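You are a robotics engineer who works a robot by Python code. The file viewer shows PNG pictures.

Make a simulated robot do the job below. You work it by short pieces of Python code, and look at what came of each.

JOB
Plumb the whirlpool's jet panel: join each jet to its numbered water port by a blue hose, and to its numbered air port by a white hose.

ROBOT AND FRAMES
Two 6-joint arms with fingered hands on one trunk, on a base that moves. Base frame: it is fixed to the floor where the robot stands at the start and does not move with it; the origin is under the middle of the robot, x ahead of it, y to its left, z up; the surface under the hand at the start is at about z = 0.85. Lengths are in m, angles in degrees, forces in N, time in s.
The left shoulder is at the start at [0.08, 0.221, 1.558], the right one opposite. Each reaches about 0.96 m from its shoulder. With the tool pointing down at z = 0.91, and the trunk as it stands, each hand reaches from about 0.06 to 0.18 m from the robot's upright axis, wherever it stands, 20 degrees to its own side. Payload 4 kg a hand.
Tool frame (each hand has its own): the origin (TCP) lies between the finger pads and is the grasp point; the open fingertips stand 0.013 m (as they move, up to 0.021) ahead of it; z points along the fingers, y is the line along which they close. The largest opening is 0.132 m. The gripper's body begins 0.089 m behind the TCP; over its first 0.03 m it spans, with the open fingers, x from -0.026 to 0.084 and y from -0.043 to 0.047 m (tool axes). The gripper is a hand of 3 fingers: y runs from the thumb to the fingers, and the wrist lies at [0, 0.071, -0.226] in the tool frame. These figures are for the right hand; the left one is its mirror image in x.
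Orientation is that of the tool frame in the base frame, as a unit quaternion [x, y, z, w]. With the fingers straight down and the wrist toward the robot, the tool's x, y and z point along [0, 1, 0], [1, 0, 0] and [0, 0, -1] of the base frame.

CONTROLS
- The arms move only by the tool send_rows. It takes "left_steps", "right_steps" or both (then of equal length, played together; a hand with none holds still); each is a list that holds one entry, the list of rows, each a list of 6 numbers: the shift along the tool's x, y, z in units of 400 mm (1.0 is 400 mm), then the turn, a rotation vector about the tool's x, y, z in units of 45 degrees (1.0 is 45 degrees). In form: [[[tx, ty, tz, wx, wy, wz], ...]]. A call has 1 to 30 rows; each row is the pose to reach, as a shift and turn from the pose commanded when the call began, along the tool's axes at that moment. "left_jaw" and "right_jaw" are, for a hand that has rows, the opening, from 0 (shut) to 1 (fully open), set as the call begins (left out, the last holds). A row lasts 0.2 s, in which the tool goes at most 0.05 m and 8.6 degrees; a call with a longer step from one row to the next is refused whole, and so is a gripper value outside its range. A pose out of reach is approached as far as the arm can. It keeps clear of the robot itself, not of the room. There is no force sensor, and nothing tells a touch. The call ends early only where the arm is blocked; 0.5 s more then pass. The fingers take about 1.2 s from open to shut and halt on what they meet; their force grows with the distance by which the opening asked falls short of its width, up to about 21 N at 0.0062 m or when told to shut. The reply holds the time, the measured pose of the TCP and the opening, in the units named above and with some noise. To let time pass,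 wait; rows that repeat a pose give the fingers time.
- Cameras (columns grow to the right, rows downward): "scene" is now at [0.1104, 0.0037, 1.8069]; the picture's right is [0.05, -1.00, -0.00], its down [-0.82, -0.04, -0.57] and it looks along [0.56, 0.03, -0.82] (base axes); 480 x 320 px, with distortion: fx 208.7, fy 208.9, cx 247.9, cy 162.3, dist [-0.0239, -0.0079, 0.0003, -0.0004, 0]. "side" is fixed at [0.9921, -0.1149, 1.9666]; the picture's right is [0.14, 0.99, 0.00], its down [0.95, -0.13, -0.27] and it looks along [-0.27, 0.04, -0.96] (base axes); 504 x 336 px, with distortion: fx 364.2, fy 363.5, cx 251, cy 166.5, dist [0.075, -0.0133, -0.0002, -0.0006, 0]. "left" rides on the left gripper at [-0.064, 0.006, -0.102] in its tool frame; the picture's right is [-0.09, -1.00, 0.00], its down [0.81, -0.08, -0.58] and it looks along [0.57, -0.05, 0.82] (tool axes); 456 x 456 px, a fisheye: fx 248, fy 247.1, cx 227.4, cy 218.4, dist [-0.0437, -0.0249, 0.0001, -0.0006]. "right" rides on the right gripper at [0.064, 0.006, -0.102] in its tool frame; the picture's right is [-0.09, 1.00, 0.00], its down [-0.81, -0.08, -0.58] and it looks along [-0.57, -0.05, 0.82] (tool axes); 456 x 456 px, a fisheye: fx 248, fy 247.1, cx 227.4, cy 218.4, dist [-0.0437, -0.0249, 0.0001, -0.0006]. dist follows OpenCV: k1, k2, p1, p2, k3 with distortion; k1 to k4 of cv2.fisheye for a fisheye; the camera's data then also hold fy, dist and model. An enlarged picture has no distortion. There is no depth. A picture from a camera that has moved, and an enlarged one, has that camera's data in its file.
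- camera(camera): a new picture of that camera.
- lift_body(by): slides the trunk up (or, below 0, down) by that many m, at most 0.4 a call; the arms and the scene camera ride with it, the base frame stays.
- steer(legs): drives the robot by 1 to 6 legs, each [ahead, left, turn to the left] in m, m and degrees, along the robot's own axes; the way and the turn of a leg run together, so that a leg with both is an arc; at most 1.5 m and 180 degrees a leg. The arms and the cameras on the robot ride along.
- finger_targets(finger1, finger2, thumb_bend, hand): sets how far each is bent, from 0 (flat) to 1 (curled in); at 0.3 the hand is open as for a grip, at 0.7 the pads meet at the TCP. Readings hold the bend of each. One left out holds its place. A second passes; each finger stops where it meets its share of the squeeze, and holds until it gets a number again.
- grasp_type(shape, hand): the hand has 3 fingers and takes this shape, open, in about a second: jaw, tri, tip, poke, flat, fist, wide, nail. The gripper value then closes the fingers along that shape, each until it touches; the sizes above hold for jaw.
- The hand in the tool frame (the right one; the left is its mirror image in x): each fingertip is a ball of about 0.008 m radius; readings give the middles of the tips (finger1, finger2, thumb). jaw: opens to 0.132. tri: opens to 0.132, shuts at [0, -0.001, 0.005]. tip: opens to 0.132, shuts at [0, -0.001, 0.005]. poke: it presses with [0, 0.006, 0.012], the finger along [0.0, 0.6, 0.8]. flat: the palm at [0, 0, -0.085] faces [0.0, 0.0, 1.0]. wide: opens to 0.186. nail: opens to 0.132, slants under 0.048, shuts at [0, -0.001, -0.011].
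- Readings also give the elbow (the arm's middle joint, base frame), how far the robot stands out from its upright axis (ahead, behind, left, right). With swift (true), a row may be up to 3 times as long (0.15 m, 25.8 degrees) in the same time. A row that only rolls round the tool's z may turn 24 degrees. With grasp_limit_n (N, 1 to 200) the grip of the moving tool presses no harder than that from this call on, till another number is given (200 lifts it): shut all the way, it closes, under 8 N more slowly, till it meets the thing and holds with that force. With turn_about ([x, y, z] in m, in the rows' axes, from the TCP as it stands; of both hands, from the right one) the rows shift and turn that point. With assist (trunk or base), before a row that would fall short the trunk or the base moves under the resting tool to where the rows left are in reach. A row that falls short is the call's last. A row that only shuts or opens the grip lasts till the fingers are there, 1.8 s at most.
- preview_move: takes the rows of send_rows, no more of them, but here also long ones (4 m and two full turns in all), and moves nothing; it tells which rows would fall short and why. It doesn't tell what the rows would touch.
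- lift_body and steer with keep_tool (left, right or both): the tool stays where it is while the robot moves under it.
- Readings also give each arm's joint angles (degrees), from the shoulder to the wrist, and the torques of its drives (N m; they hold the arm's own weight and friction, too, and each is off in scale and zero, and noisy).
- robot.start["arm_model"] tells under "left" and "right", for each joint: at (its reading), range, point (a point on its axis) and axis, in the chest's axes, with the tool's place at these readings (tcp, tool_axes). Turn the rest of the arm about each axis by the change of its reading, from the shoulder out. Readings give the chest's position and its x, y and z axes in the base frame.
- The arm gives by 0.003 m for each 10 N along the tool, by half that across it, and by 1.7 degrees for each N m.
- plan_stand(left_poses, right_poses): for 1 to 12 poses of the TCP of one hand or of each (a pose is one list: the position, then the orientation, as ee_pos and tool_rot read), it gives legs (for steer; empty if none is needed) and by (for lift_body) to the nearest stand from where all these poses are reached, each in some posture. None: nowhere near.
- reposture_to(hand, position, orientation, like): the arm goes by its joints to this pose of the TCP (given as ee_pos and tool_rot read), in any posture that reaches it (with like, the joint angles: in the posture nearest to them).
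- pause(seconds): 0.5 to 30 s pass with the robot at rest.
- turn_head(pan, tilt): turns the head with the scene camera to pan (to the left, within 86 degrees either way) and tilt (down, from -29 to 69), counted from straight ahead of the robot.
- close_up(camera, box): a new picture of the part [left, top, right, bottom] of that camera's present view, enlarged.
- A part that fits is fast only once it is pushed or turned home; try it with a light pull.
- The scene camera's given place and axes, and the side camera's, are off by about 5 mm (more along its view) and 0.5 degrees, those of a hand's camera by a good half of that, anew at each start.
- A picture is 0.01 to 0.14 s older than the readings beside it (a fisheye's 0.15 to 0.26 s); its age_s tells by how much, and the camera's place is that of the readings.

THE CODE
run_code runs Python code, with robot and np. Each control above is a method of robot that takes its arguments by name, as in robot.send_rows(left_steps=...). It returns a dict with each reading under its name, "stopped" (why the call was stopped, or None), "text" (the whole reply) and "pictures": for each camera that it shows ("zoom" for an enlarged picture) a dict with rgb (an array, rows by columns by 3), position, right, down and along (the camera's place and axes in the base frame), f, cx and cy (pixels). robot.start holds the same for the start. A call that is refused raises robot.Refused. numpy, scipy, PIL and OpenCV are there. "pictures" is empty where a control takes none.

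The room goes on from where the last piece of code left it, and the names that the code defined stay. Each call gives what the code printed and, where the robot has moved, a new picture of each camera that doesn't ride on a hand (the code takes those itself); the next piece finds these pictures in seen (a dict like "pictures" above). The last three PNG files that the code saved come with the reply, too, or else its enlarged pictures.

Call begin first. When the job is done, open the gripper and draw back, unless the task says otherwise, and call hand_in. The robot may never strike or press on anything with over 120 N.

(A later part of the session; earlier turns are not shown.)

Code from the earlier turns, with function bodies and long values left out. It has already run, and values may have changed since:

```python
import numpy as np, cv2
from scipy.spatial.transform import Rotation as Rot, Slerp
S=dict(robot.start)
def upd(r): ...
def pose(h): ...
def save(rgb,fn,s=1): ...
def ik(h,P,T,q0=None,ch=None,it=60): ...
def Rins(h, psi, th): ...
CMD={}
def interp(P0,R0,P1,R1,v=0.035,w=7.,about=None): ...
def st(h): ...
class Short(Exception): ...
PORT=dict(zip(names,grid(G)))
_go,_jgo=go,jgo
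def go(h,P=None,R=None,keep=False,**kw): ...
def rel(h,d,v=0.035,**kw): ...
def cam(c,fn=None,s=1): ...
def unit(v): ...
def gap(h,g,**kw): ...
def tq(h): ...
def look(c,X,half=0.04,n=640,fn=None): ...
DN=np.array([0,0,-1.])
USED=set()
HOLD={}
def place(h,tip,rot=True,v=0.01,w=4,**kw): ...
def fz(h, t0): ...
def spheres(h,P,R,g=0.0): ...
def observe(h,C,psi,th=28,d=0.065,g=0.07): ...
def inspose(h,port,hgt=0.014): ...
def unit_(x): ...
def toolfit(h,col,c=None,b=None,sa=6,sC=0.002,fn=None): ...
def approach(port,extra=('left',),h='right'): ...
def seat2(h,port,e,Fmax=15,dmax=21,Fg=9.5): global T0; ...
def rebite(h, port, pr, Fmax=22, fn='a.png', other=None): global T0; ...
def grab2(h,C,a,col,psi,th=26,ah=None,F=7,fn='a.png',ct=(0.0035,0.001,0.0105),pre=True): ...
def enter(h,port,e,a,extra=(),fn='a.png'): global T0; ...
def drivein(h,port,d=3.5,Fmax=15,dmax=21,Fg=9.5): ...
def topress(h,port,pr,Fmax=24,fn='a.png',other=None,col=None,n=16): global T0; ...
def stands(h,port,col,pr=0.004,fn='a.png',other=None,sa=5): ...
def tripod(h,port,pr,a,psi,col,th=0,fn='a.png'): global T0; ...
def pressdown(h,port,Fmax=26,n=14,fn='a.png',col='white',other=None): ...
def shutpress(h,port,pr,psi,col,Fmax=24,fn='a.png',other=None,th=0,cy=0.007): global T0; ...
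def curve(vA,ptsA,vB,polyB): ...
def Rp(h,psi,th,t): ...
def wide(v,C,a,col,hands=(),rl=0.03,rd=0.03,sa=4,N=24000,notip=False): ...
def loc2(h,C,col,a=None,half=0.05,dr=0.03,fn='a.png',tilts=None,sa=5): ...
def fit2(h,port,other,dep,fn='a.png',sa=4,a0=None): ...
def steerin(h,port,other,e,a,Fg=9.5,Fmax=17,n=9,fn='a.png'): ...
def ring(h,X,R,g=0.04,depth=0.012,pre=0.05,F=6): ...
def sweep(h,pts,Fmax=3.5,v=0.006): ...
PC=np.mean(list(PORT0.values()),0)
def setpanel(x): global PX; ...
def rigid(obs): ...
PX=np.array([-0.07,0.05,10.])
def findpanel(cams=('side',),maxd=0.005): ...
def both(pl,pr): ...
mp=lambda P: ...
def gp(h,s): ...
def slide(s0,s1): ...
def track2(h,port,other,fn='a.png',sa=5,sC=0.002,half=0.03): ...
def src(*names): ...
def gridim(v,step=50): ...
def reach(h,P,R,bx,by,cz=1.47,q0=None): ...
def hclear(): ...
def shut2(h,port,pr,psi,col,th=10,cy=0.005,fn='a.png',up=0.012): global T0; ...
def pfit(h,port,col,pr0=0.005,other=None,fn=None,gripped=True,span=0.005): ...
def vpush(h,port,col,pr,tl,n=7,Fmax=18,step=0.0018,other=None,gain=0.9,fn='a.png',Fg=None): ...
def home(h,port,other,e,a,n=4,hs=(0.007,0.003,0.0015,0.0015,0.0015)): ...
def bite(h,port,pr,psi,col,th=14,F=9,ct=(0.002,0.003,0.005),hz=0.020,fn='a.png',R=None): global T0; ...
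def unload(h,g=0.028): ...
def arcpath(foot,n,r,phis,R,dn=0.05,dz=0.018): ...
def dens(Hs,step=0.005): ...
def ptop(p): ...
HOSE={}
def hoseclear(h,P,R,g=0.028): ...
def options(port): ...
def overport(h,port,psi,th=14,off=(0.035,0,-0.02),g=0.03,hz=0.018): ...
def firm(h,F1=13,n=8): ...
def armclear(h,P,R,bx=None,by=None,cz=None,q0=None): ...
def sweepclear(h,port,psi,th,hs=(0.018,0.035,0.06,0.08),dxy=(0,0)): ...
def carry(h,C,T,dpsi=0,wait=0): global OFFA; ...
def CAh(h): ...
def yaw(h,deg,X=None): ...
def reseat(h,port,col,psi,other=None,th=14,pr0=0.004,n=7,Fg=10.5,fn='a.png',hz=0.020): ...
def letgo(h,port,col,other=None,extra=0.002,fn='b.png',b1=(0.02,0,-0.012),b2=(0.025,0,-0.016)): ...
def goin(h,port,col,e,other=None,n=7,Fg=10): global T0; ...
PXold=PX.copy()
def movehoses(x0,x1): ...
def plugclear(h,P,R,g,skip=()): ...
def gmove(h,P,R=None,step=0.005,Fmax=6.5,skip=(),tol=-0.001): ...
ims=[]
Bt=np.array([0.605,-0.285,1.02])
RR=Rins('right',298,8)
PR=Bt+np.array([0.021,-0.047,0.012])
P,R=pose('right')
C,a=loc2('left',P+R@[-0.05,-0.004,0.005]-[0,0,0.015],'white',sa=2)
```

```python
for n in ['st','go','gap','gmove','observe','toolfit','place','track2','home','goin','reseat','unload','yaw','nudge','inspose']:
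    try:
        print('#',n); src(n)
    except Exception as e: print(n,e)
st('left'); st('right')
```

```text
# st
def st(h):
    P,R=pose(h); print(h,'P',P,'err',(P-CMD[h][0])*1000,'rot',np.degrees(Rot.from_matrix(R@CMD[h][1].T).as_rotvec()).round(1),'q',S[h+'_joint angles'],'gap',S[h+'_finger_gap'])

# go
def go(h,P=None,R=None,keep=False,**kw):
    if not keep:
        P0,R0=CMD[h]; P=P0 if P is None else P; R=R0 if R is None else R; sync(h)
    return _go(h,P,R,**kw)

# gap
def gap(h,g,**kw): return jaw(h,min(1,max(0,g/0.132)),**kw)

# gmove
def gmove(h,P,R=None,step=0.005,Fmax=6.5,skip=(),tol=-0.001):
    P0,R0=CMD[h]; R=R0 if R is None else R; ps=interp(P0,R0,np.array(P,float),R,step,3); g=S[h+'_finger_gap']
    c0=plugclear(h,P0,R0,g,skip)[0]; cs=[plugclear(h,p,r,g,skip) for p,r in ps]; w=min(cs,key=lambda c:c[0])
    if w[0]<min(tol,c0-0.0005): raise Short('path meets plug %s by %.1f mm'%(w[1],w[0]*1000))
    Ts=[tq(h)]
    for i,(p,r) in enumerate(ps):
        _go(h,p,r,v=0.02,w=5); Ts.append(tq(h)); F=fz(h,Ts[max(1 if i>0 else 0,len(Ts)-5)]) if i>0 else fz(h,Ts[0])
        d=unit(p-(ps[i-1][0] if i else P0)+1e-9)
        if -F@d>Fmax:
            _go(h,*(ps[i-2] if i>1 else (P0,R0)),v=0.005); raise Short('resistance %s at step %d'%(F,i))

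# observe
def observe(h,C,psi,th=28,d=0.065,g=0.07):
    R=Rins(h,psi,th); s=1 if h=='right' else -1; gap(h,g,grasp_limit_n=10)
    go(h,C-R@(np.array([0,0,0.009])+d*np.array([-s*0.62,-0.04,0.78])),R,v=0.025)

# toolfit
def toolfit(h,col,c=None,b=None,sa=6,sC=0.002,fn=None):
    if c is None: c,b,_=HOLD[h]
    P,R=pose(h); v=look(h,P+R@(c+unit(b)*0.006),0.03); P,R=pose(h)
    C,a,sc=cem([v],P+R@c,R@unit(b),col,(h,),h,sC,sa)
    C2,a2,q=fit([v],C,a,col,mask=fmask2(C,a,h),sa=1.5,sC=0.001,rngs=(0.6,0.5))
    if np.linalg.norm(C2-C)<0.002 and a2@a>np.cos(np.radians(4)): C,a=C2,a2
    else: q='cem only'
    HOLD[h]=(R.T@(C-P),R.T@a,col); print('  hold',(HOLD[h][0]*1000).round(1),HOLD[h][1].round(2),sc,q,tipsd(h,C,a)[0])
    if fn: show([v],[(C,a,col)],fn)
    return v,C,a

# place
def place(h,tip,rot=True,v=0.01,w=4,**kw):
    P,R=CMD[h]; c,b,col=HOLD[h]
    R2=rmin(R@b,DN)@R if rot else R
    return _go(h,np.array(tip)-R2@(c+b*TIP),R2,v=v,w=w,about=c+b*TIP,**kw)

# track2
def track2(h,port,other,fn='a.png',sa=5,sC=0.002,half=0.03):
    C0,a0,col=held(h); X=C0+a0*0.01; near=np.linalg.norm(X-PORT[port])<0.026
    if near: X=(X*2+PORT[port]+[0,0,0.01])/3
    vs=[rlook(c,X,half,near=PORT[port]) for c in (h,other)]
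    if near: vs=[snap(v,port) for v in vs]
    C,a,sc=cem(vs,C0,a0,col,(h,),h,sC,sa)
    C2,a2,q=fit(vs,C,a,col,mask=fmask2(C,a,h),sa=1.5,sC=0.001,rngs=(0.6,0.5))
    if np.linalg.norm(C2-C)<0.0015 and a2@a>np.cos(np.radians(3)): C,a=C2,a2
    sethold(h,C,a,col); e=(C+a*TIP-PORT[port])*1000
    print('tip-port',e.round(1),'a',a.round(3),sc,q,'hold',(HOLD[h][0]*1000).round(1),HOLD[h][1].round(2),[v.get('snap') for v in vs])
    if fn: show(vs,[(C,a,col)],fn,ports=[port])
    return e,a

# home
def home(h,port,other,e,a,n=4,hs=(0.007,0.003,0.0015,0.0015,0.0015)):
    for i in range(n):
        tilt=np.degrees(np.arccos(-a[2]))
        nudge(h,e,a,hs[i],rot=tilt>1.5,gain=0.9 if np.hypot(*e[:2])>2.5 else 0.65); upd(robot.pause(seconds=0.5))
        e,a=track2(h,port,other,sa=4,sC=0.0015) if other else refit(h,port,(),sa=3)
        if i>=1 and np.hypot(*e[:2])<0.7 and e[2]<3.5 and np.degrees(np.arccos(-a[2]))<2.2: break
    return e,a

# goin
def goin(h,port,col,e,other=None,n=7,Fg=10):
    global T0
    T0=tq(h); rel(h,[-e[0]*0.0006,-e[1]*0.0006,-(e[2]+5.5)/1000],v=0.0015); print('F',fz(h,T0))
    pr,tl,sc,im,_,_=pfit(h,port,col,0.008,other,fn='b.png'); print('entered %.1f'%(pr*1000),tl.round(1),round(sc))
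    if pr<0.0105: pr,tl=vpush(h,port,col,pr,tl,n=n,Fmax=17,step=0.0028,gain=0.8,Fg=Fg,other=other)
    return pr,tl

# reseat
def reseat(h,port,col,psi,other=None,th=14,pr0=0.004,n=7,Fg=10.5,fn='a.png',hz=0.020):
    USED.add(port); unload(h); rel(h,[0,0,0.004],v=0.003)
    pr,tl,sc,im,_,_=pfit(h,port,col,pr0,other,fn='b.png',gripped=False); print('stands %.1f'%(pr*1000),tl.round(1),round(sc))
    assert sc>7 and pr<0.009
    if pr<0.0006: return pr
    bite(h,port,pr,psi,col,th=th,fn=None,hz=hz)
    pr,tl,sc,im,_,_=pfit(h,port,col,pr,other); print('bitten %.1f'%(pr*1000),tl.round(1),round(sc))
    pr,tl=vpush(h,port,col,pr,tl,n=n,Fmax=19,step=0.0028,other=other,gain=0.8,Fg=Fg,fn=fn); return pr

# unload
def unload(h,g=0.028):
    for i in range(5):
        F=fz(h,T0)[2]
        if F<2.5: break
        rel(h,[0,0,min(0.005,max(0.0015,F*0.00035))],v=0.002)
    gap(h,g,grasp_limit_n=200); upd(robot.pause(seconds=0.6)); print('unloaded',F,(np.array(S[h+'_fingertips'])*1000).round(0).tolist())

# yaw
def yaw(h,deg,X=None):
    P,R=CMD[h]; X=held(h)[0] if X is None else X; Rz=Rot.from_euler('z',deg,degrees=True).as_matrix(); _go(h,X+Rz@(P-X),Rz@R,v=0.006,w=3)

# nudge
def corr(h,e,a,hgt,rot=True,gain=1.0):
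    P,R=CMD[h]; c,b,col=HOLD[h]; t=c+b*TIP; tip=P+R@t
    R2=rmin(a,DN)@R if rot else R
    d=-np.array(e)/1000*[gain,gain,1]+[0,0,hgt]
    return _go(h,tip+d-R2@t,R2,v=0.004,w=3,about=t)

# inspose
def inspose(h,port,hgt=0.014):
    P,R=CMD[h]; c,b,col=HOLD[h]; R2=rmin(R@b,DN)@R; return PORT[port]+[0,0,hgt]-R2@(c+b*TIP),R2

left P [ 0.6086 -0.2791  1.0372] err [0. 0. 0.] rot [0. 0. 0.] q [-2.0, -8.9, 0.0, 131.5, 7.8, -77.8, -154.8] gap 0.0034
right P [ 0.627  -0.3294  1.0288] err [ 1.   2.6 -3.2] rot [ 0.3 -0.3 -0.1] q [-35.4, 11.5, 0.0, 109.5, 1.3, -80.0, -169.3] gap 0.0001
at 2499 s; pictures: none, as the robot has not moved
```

```python
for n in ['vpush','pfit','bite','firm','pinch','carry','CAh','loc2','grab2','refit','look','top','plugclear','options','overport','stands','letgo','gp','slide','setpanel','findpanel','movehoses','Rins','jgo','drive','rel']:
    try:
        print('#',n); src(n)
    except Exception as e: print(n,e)
look('side',[0.72,-0.36,0.95],0.25,1000,'b.png')
print({k:v.round(4).tolist() for k,v in PORT.items()})
```

```text
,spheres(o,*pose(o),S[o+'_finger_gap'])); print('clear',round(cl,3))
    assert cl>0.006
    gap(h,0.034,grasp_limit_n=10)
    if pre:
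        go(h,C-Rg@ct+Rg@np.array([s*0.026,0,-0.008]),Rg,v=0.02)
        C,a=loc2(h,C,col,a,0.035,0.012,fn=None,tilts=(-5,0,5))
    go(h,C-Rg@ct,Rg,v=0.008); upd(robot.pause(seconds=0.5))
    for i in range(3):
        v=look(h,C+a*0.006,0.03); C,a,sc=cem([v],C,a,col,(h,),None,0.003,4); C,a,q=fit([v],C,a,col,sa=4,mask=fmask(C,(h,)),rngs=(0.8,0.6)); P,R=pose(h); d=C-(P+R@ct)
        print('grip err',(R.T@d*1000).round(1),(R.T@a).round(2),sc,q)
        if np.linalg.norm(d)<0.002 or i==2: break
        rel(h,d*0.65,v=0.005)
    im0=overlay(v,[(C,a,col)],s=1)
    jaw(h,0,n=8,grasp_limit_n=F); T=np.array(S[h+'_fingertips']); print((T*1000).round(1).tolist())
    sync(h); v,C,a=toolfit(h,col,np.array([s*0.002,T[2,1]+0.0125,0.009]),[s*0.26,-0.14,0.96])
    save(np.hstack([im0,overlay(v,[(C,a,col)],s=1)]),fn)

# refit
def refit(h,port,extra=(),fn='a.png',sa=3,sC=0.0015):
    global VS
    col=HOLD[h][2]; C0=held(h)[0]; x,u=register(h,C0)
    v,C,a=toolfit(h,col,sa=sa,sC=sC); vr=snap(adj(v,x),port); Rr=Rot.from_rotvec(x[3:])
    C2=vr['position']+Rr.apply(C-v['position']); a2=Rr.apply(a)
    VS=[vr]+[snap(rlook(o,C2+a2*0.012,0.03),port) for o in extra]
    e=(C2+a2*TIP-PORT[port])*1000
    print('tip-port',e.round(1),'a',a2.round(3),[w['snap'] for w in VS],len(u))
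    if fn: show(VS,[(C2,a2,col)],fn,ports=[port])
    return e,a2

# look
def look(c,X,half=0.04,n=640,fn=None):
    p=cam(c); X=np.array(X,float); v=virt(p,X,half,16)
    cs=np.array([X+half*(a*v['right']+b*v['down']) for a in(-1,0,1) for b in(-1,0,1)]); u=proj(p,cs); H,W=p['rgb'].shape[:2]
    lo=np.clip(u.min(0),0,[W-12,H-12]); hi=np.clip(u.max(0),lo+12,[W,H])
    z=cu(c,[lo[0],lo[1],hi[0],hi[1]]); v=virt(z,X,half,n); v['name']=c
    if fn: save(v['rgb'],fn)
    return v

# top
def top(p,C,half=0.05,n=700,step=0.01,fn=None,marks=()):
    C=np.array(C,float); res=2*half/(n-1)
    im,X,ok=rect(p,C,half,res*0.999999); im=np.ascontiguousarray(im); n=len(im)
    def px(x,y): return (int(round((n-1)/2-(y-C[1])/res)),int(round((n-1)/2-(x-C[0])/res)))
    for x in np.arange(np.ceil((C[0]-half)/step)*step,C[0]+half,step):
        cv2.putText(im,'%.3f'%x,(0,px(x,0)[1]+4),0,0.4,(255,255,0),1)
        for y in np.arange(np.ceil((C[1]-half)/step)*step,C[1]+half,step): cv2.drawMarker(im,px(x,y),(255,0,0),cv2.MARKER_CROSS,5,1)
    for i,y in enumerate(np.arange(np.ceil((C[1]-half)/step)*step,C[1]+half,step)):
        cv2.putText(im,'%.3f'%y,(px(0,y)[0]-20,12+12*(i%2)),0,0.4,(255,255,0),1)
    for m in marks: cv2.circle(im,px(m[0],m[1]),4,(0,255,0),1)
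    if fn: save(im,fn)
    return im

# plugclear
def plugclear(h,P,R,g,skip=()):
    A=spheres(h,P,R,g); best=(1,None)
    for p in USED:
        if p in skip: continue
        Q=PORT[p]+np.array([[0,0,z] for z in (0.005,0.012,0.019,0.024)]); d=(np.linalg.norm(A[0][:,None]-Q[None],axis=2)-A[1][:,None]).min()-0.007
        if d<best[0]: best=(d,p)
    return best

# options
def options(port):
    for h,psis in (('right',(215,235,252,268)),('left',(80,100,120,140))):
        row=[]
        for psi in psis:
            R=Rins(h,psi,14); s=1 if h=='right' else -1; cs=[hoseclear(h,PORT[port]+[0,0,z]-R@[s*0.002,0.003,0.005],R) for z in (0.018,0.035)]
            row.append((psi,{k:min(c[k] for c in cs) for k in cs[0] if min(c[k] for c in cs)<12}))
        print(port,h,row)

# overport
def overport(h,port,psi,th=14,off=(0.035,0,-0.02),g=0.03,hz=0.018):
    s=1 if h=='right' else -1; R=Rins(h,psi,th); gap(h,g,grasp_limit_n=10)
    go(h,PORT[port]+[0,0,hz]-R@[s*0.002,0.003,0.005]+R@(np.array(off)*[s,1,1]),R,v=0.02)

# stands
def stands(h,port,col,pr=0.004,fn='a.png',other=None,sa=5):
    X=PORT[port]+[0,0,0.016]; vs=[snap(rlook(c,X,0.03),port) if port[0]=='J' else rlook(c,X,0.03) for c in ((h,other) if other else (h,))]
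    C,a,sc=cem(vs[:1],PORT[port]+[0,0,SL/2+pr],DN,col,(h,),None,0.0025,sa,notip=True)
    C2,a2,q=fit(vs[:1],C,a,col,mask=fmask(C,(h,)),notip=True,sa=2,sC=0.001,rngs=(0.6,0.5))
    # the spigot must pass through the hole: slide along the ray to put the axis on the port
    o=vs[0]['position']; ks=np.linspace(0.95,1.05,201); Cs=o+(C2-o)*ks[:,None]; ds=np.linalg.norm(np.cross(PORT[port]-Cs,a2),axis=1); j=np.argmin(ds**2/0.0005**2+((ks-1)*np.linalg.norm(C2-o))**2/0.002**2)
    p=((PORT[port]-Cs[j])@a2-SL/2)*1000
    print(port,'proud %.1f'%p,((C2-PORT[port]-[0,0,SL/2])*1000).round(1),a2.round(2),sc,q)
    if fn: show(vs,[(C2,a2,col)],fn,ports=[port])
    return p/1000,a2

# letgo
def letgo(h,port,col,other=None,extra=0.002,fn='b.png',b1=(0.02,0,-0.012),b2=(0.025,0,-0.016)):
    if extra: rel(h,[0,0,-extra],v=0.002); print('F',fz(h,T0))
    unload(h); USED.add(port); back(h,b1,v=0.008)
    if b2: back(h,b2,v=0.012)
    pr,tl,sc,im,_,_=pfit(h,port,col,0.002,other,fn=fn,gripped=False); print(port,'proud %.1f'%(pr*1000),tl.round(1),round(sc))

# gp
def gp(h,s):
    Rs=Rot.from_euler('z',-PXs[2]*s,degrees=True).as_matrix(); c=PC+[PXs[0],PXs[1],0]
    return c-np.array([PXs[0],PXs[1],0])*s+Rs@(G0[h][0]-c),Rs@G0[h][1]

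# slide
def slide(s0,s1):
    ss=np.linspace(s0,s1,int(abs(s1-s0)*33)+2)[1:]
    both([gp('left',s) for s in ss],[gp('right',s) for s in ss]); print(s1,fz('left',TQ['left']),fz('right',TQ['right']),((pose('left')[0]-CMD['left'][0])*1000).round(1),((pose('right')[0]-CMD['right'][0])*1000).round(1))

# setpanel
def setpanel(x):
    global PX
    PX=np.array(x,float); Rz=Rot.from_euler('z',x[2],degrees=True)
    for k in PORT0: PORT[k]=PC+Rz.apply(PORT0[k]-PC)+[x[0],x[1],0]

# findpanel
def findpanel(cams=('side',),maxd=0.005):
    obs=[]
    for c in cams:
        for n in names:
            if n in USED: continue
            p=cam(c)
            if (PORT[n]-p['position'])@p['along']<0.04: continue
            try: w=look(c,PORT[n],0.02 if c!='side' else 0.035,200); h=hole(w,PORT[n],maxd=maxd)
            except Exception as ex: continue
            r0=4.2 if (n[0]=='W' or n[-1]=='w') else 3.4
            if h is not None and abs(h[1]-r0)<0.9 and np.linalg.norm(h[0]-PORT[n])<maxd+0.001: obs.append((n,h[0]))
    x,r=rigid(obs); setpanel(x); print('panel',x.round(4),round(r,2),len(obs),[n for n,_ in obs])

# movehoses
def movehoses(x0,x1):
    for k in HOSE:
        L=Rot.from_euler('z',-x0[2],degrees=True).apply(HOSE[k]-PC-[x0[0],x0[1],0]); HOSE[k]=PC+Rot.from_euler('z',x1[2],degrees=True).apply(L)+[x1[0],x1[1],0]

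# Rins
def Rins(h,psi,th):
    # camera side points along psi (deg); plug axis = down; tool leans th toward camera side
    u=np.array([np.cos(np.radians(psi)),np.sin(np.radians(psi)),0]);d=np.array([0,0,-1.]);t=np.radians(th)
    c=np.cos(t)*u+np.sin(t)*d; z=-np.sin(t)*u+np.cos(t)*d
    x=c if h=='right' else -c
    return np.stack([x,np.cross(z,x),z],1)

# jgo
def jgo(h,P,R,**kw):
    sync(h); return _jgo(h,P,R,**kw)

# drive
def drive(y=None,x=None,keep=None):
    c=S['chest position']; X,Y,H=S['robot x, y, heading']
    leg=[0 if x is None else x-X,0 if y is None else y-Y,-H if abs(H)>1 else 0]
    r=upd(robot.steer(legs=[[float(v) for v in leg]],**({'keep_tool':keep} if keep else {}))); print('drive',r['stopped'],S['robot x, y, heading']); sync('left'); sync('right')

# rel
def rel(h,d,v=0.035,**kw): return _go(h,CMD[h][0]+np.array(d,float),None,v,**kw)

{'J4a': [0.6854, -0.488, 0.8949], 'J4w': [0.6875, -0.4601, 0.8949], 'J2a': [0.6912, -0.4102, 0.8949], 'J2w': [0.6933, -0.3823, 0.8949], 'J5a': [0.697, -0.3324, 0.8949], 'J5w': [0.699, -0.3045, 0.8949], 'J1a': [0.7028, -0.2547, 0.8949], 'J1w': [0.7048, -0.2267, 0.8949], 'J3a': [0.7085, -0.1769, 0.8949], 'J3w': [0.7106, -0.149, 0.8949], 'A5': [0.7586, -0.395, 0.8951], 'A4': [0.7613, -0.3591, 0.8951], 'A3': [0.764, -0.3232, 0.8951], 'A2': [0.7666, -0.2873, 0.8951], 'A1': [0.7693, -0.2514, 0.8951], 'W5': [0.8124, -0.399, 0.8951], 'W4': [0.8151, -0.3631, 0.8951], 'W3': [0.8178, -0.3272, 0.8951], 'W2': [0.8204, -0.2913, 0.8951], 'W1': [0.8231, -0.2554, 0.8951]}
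at 2499 s; pictures: b.png
```

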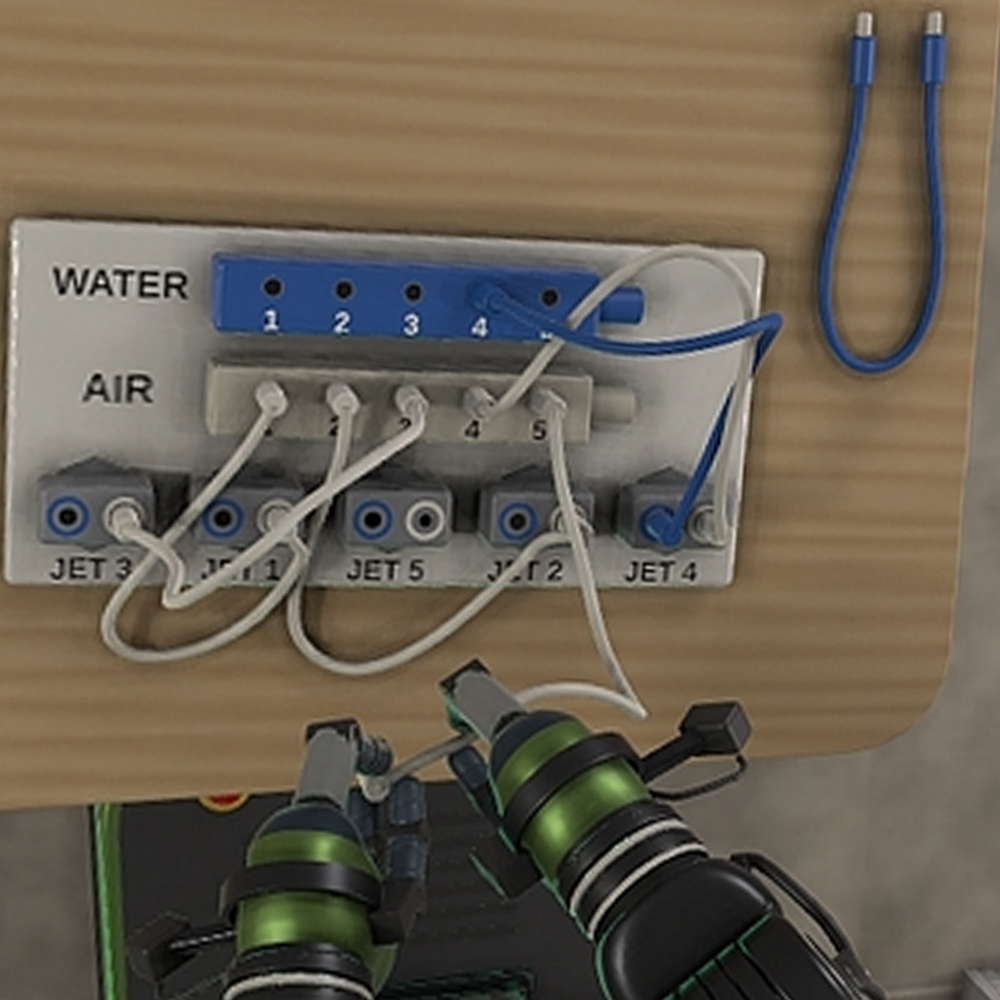

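```python
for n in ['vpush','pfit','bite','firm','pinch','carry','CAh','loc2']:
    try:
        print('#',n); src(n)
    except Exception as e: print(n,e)
gap('right',0.055); upd(robot.pause(seconds=0.8))
rel('right',[0,0,0.03],v=0.015); rel('right',[0,-0.01,0.04],v=0.02)
a=look('side',[0.66,-0.34,1.0],0.15,700)['rgb']; b=cv2.resize(cam('right')['rgb'],(700,700)); save(np.hstack([a,b]),'a.png')
```

```text
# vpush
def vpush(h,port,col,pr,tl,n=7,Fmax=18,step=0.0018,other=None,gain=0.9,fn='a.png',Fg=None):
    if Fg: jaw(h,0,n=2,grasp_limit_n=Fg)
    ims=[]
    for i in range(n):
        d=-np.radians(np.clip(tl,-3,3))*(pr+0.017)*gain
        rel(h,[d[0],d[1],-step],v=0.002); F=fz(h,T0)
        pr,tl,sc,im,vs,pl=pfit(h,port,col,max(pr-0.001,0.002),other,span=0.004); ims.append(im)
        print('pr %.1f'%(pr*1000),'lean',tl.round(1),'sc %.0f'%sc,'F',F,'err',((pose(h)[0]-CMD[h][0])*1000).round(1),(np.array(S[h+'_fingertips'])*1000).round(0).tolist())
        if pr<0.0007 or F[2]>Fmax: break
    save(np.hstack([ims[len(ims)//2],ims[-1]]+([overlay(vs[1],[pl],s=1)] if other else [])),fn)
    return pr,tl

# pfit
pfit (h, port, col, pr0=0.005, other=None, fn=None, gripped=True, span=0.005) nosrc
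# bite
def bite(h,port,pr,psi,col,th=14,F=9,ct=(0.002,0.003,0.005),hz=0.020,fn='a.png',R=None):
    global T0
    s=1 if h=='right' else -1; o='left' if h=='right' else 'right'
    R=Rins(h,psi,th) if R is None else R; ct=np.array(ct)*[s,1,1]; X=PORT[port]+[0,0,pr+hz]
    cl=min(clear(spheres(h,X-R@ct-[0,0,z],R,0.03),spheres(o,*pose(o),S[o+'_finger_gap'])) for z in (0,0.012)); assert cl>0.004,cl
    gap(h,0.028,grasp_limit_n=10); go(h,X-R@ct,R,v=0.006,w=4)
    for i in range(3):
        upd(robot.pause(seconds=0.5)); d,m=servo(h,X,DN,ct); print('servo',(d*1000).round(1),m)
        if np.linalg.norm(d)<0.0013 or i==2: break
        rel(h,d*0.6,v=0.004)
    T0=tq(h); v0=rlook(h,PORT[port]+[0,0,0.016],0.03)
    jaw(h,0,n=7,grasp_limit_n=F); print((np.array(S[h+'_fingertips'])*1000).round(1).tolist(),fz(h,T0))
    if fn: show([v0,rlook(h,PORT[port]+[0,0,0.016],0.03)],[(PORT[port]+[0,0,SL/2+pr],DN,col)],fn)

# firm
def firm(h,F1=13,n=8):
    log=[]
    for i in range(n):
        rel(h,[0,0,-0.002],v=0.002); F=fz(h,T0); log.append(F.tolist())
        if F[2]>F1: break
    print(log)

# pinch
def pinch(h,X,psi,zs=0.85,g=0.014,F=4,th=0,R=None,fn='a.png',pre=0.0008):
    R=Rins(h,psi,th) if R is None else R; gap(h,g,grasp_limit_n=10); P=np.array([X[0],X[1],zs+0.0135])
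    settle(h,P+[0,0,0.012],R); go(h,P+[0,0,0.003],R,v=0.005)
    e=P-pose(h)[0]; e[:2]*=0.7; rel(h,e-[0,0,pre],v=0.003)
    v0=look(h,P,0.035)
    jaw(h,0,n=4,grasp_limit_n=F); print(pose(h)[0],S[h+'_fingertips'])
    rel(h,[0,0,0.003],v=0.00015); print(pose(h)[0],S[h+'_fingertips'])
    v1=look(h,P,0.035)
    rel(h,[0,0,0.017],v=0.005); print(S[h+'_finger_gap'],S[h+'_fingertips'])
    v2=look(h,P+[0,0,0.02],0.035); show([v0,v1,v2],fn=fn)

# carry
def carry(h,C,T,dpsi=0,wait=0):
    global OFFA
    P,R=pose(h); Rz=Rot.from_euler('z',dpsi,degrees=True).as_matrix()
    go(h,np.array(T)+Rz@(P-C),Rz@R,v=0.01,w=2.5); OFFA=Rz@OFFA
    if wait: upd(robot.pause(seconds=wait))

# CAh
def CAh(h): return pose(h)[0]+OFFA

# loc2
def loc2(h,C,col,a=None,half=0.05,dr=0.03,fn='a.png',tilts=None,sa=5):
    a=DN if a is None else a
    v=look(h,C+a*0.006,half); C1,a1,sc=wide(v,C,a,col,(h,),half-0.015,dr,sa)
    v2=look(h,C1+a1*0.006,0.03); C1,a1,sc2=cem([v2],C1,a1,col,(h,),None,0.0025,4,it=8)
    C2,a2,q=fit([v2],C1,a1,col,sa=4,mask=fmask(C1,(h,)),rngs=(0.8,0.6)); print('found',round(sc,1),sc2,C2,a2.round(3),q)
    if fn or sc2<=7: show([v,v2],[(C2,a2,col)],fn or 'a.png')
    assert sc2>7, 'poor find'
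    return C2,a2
at 2504 s; pictures: scene, side, a.png
```

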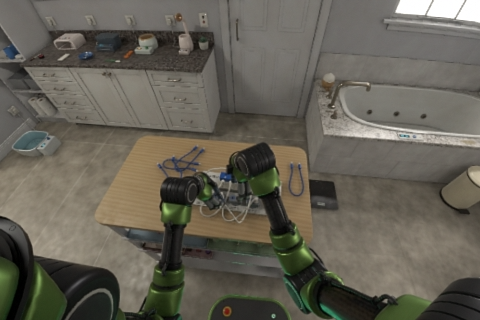

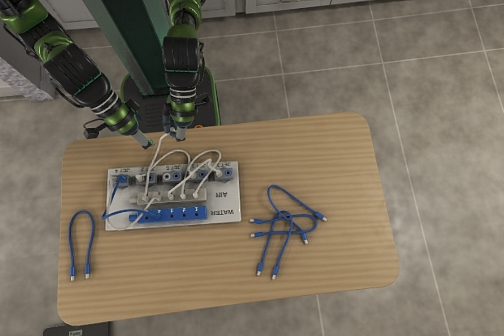

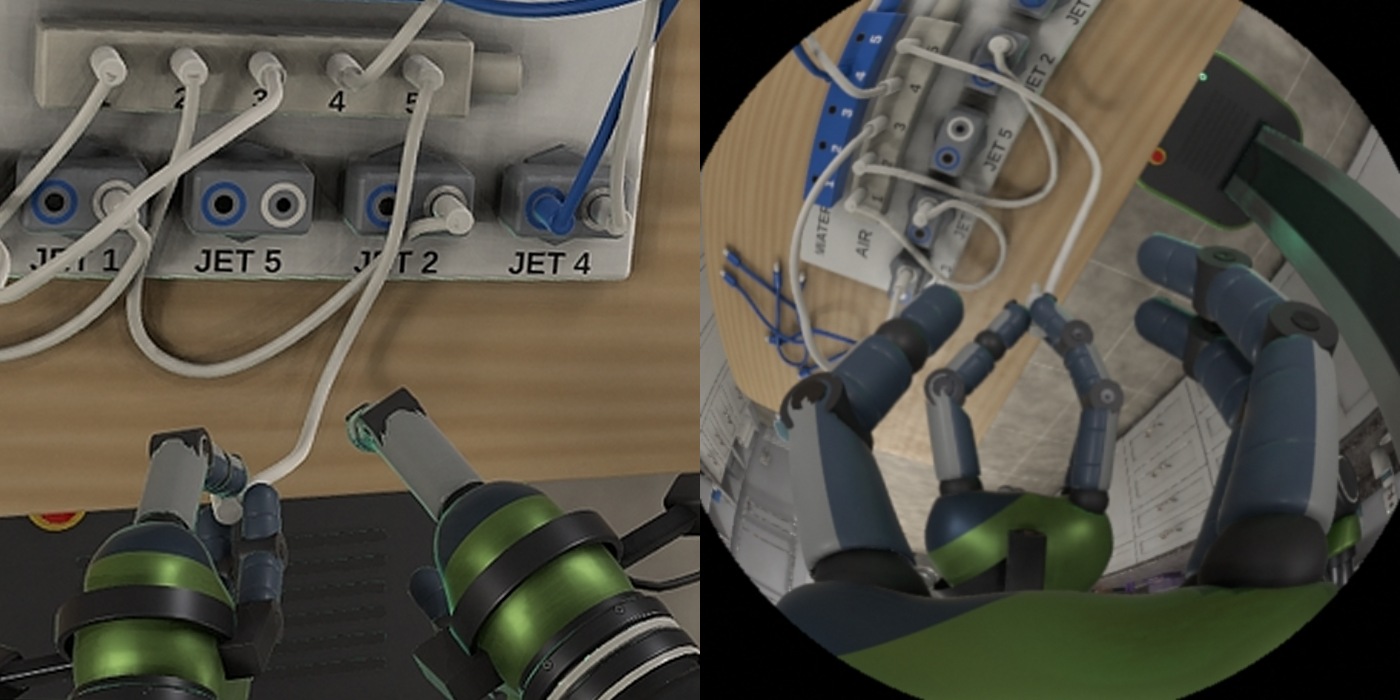

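```python
toolfit('left','white' if 'white' in str(HOLD['left'][2]) else HOLD['left'][2],fn='a.png')
print(HOLD['left'][2]); options('J5a')
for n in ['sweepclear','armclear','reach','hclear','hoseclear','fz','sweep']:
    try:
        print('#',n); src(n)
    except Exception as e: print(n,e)
print({k:(v[::max(1,len(v)//6)]).round(3).tolist() for k,v in HOSE.items()})
```

```text
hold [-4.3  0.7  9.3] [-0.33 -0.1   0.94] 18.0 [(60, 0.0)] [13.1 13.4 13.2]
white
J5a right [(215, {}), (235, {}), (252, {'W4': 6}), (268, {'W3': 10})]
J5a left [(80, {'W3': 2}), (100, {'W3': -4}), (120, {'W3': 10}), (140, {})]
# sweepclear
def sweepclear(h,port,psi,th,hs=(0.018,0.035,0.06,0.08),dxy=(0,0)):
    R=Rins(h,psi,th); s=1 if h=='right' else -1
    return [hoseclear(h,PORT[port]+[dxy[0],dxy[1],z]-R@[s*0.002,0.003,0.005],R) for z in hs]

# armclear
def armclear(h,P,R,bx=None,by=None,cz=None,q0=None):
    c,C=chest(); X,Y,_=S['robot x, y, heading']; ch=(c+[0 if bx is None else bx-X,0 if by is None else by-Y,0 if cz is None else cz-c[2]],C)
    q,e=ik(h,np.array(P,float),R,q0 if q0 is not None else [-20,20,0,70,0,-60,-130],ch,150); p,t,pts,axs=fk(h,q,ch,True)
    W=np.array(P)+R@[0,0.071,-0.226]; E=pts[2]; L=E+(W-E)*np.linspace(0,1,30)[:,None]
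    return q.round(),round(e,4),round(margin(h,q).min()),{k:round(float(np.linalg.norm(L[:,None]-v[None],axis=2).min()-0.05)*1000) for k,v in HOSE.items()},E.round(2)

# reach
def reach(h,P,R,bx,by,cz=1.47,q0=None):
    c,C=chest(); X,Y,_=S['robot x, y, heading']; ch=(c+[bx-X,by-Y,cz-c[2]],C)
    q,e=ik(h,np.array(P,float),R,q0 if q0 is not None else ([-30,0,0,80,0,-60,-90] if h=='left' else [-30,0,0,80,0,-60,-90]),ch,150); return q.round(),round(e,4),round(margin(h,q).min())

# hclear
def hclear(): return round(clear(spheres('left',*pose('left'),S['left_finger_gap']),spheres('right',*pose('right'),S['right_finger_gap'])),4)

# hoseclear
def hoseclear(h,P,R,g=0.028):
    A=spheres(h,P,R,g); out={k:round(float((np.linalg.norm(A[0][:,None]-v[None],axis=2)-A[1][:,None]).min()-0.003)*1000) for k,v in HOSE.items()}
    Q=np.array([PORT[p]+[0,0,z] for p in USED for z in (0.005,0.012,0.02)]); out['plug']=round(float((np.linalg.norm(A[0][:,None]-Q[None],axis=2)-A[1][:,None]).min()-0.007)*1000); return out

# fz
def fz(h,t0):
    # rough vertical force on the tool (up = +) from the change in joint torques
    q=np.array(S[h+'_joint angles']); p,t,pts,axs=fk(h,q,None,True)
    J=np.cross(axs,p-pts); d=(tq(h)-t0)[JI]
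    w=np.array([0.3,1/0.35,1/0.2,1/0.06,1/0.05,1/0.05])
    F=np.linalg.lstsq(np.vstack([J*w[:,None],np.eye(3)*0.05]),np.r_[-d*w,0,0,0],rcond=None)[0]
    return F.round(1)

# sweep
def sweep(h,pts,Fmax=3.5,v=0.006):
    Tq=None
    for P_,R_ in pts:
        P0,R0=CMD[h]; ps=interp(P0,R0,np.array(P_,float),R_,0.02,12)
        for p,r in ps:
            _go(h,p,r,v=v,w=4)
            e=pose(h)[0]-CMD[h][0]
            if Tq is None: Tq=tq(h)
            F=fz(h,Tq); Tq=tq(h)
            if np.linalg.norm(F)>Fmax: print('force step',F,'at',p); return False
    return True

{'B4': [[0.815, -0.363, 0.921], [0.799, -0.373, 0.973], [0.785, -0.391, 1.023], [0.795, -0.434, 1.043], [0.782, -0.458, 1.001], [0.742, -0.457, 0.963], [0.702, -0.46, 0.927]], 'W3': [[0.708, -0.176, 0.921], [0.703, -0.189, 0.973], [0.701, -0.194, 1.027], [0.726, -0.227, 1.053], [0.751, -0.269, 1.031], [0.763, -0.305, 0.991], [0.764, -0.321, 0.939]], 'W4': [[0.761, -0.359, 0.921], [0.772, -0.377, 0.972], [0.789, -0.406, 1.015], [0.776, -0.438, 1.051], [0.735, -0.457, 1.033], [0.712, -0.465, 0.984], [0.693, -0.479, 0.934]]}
at 2504 s; pictures: a.png
```

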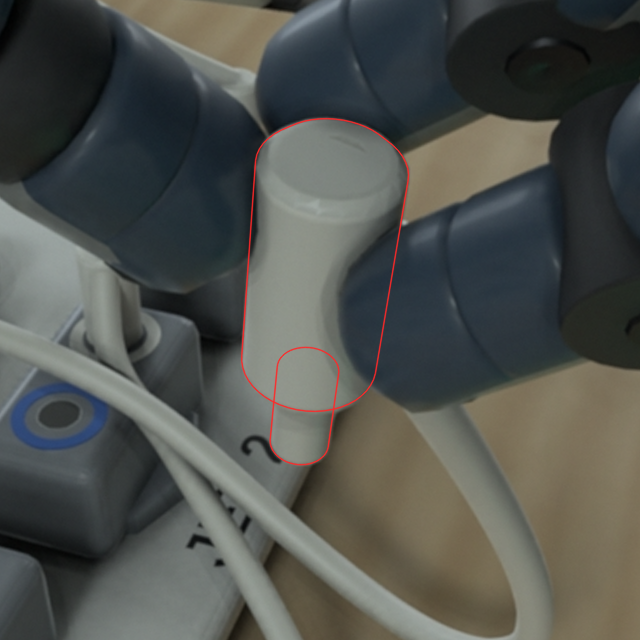

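```python
R=Rins('right',215,32)
go('right',[0.575,-0.44,1.10],Rins('right',270,20),v=0.04)
go('right',[0.56,-0.44,1.08],R,v=0.04); st('right')
P,R0=CMD['left']; c,b,col=HOLD['left']
print(np.degrees(np.arctan2(-R0[1,0],-R0[0,0])))
yaw('left',28); st('left')
Pi,Ri=inspose('left','J5a',0.05); print(Pi,hoseclear('left',Pi,Ri,0.012)); Pi,Ri=inspose('left','J5a',0.0); print(Pi,hoseclear('left',Pi,Ri,0.012),hoseclear('left',Pi-[0,0,0.012],Ri,0.028))
a=look('side',[0.68,-0.34,1.0],0.17,800,'b.png')
```

```text
right P [ 0.5618 -0.4416  1.083 ] err [ 1.8 -1.6  3. ] rot [-0.3 -0.1 -0.1] q [-44.4, -9.8, 0.0, 137.7, -45.5, -99.4, -88.5] gap 0.0556
103.08429880673967
left P [ 0.609  -0.2787  1.0379] err [0.4698 0.014  0.7   ] rot [ 0.  -0.   0.1] q [-12.4, -11.6, 0.0, 133.8, -19.5, -80.9, -122.0] gap 0.0017
[ 0.6989 -0.3321  0.9799] {'B4': 88, 'W3': 11, 'W4': 66, 'plug': 65}
[ 0.6989 -0.3321  0.9299] {'B4': 90, 'W3': 27, 'W4': 50, 'plug': 33} {'B4': 84, 'W3': 27, 'W4': 49, 'plug': 24}
at 2510 s; pictures: scene, side, b.png
```

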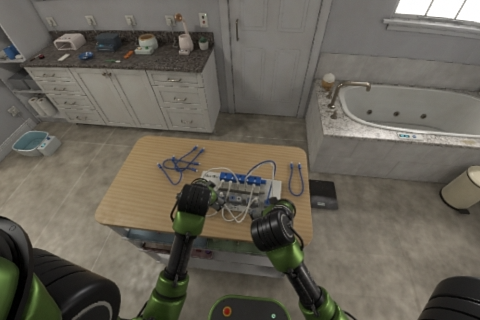

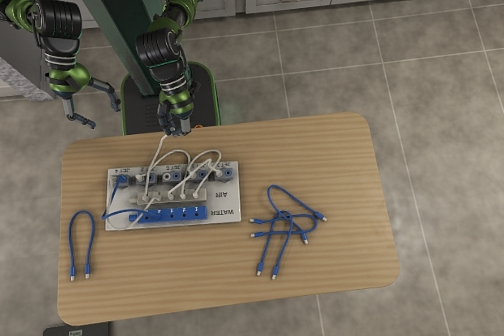

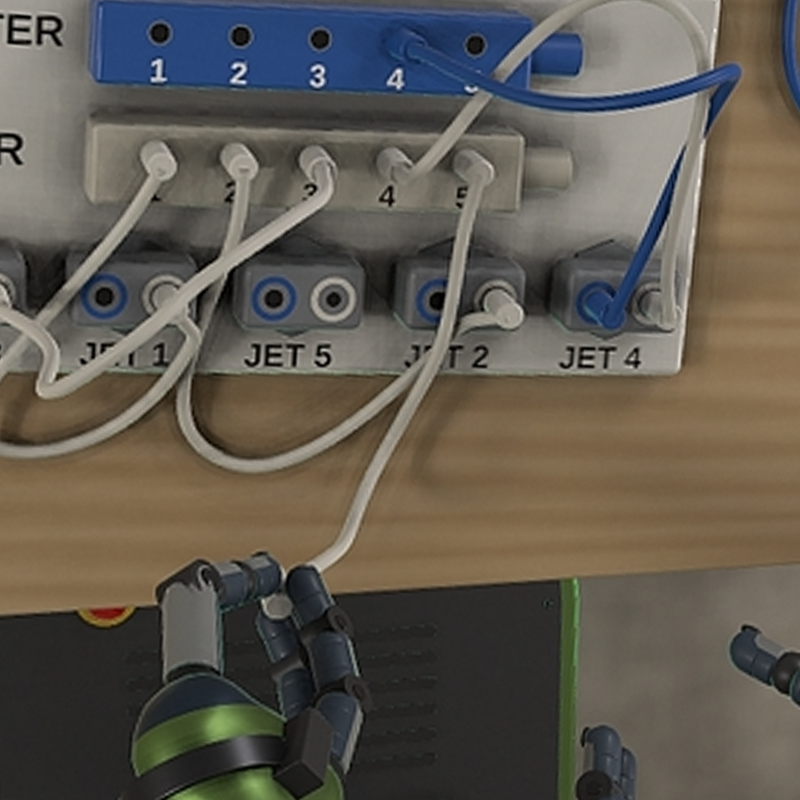

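```python
toolfit('left','white')
place('left',[0.665,-0.33,0.99],v=0.012)
place('left',PORT['J5a']+[0,0,0.05],v=0.012); st('left')
toolfit('left','white')
a=look('side',[0.68,-0.36,0.97],0.17,800)['rgb']; b=cv2.resize(cam('right')['rgb'],(800,800)); save(np.hstack([a,b]),'a.png')
```

```text
hold [-5.6  0.5 12.1] [-0.3  -0.09  0.95] 19.3 [(60, 0.02)] [12.8 14.  13.3]
left P [ 0.6998 -0.3342  0.9833] err [ 0.4823 -1.5806  0.2312] rot [ 0.2 -0.2 -0. ] q [-17.5, 5.4, 0.0, 108.7, -22.2, -82.0, -117.5] gap 0.0021
  hold [-4.5  1.5 10.3] [-0.31 -0.1   0.95] 18.8 [(61, 0.01)] [12.5 13.5 14.1]
at 2514 s; pictures: scene, side, a.png
```

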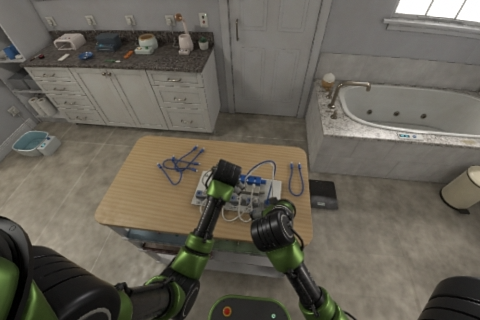

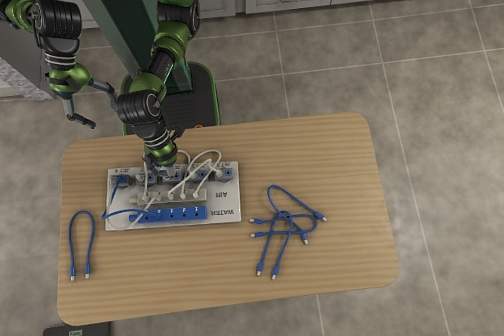

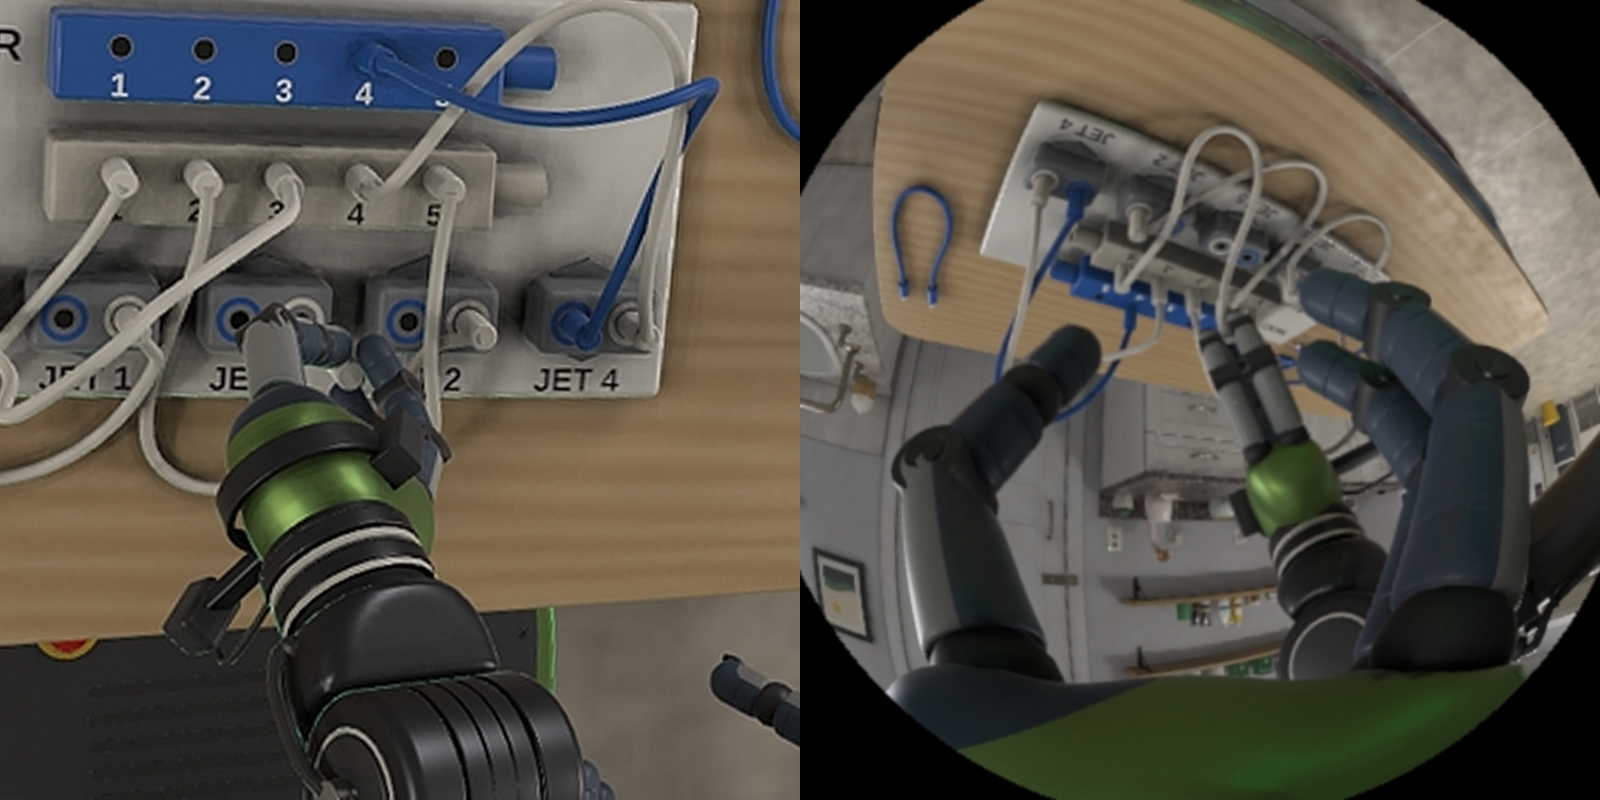

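```python
observe('right',PORT['J5a']+[0,0,0.02],222,th=32,d=0.175,g=0.09); st('right'); print(hclear())
place('left',PORT['J5a']+[0,0,0.016],v=0.008); upd(robot.pause(seconds=0.7))
e,a=track2('left','J5a','right')
save(cv2.resize(cam('right')['rgb'],(800,800)),'b.png')
```

```text
right P [ 0.5638 -0.4402  0.9784] err [-2.8068  0.205  -2.3819] rot [-0.1  0.4 -0.3] q [-41.3, -17.3, 0.0, 125.9, -40.4, -79.5, -81.8] gap 0.0898
0.1084
tip-port [ 1.6 -1.8 17.1] a [ 0.028 -0.014 -1.   ] 25.3 [(60, 0.01), (53, 0.02)] hold [-2.5  1.9  9.8] [-0.28 -0.11  0.95] [None, None]
at 2519 s; pictures: scene, side, a.png, b.png
```

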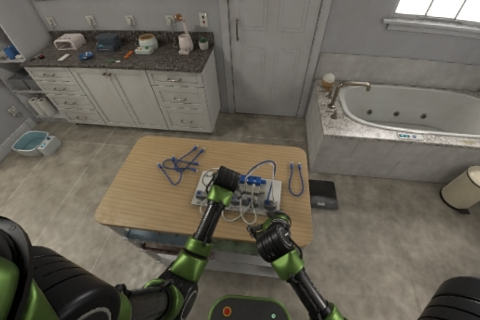

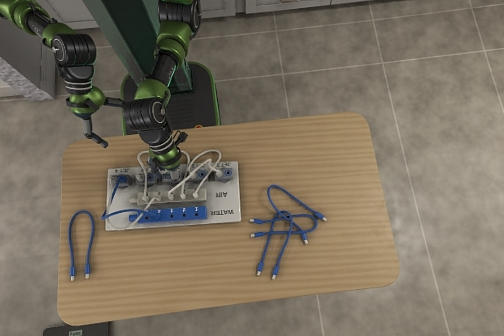

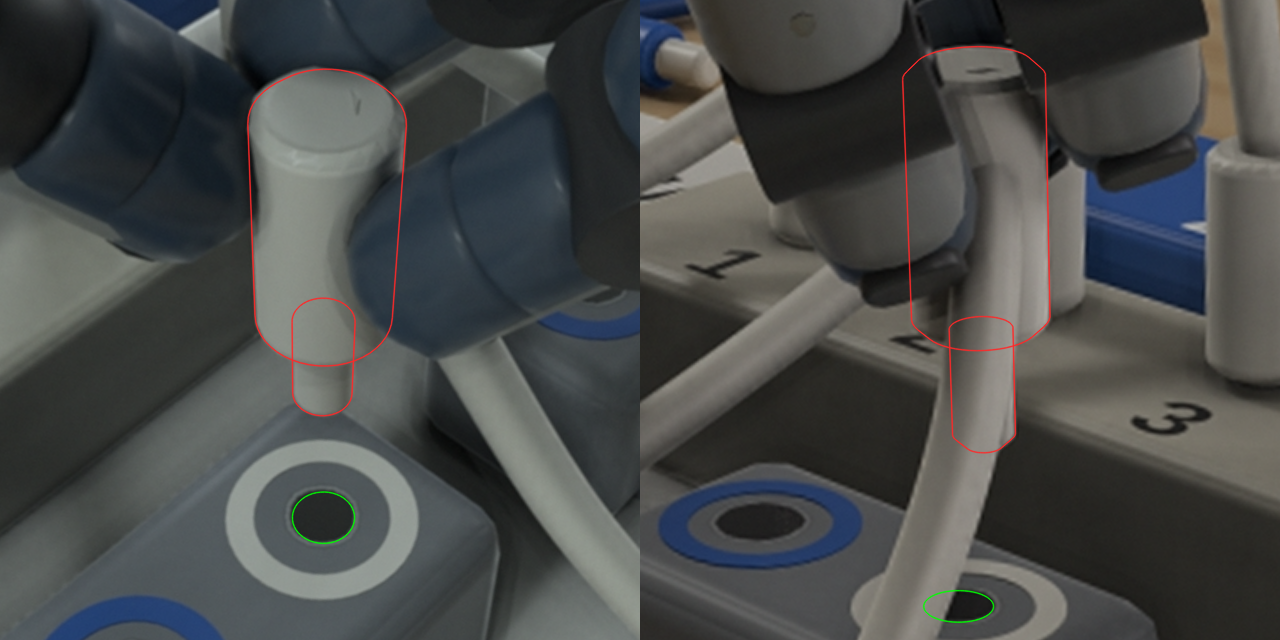

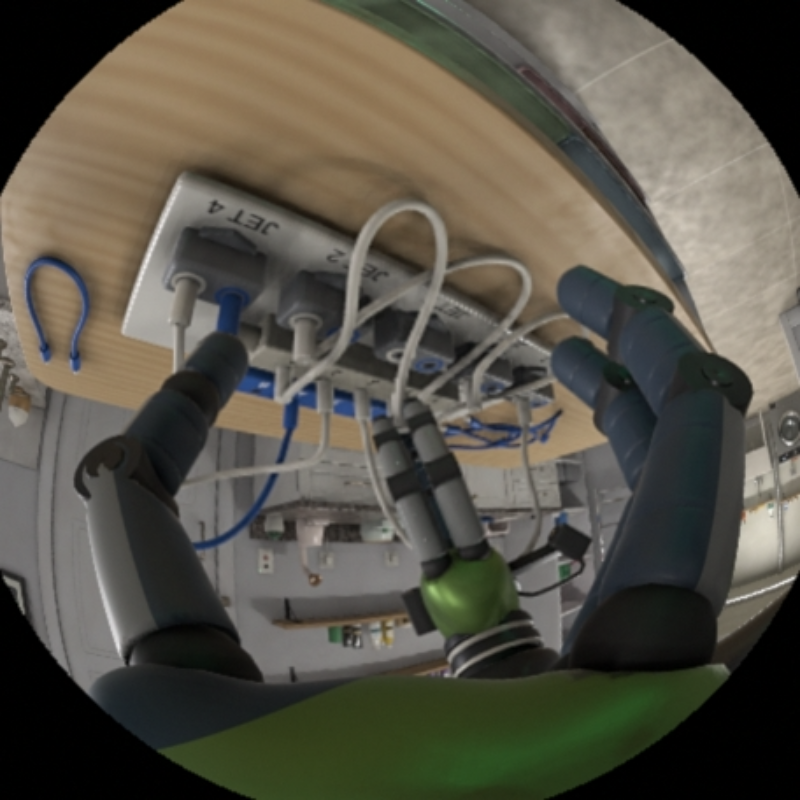

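```python
observe('right',PORT['J5a']+[0,0,0.02],236,th=30,d=0.18,g=0.09); st('right'); print(hclear())
upd(robot.pause(seconds=0.5))
e,a=track2('left','J5a','right')
save(cv2.resize(cam('right')['rgb'],(800,800)),'b.png')
```

```text
right P [ 0.5959 -0.4696  0.9889] err [0.7172 0.8741 0.4286] rot [-0.2 -0.2  0.1] q [-25.5, -15.7, 0.0, 126.7, -22.9, -67.7, -109.3] gap 0.0898
0.1082
tip-port [ 1.4 -1.7 17. ] a [ 0.021 -0.008 -1.   ] 25.6 [(59, 0.04), (61, 0.06)] hold [-2.6  2.   9.9] [-0.29 -0.11  0.95] [None, None]
at 2521 s; pictures: scene, side, a.png, b.png
```

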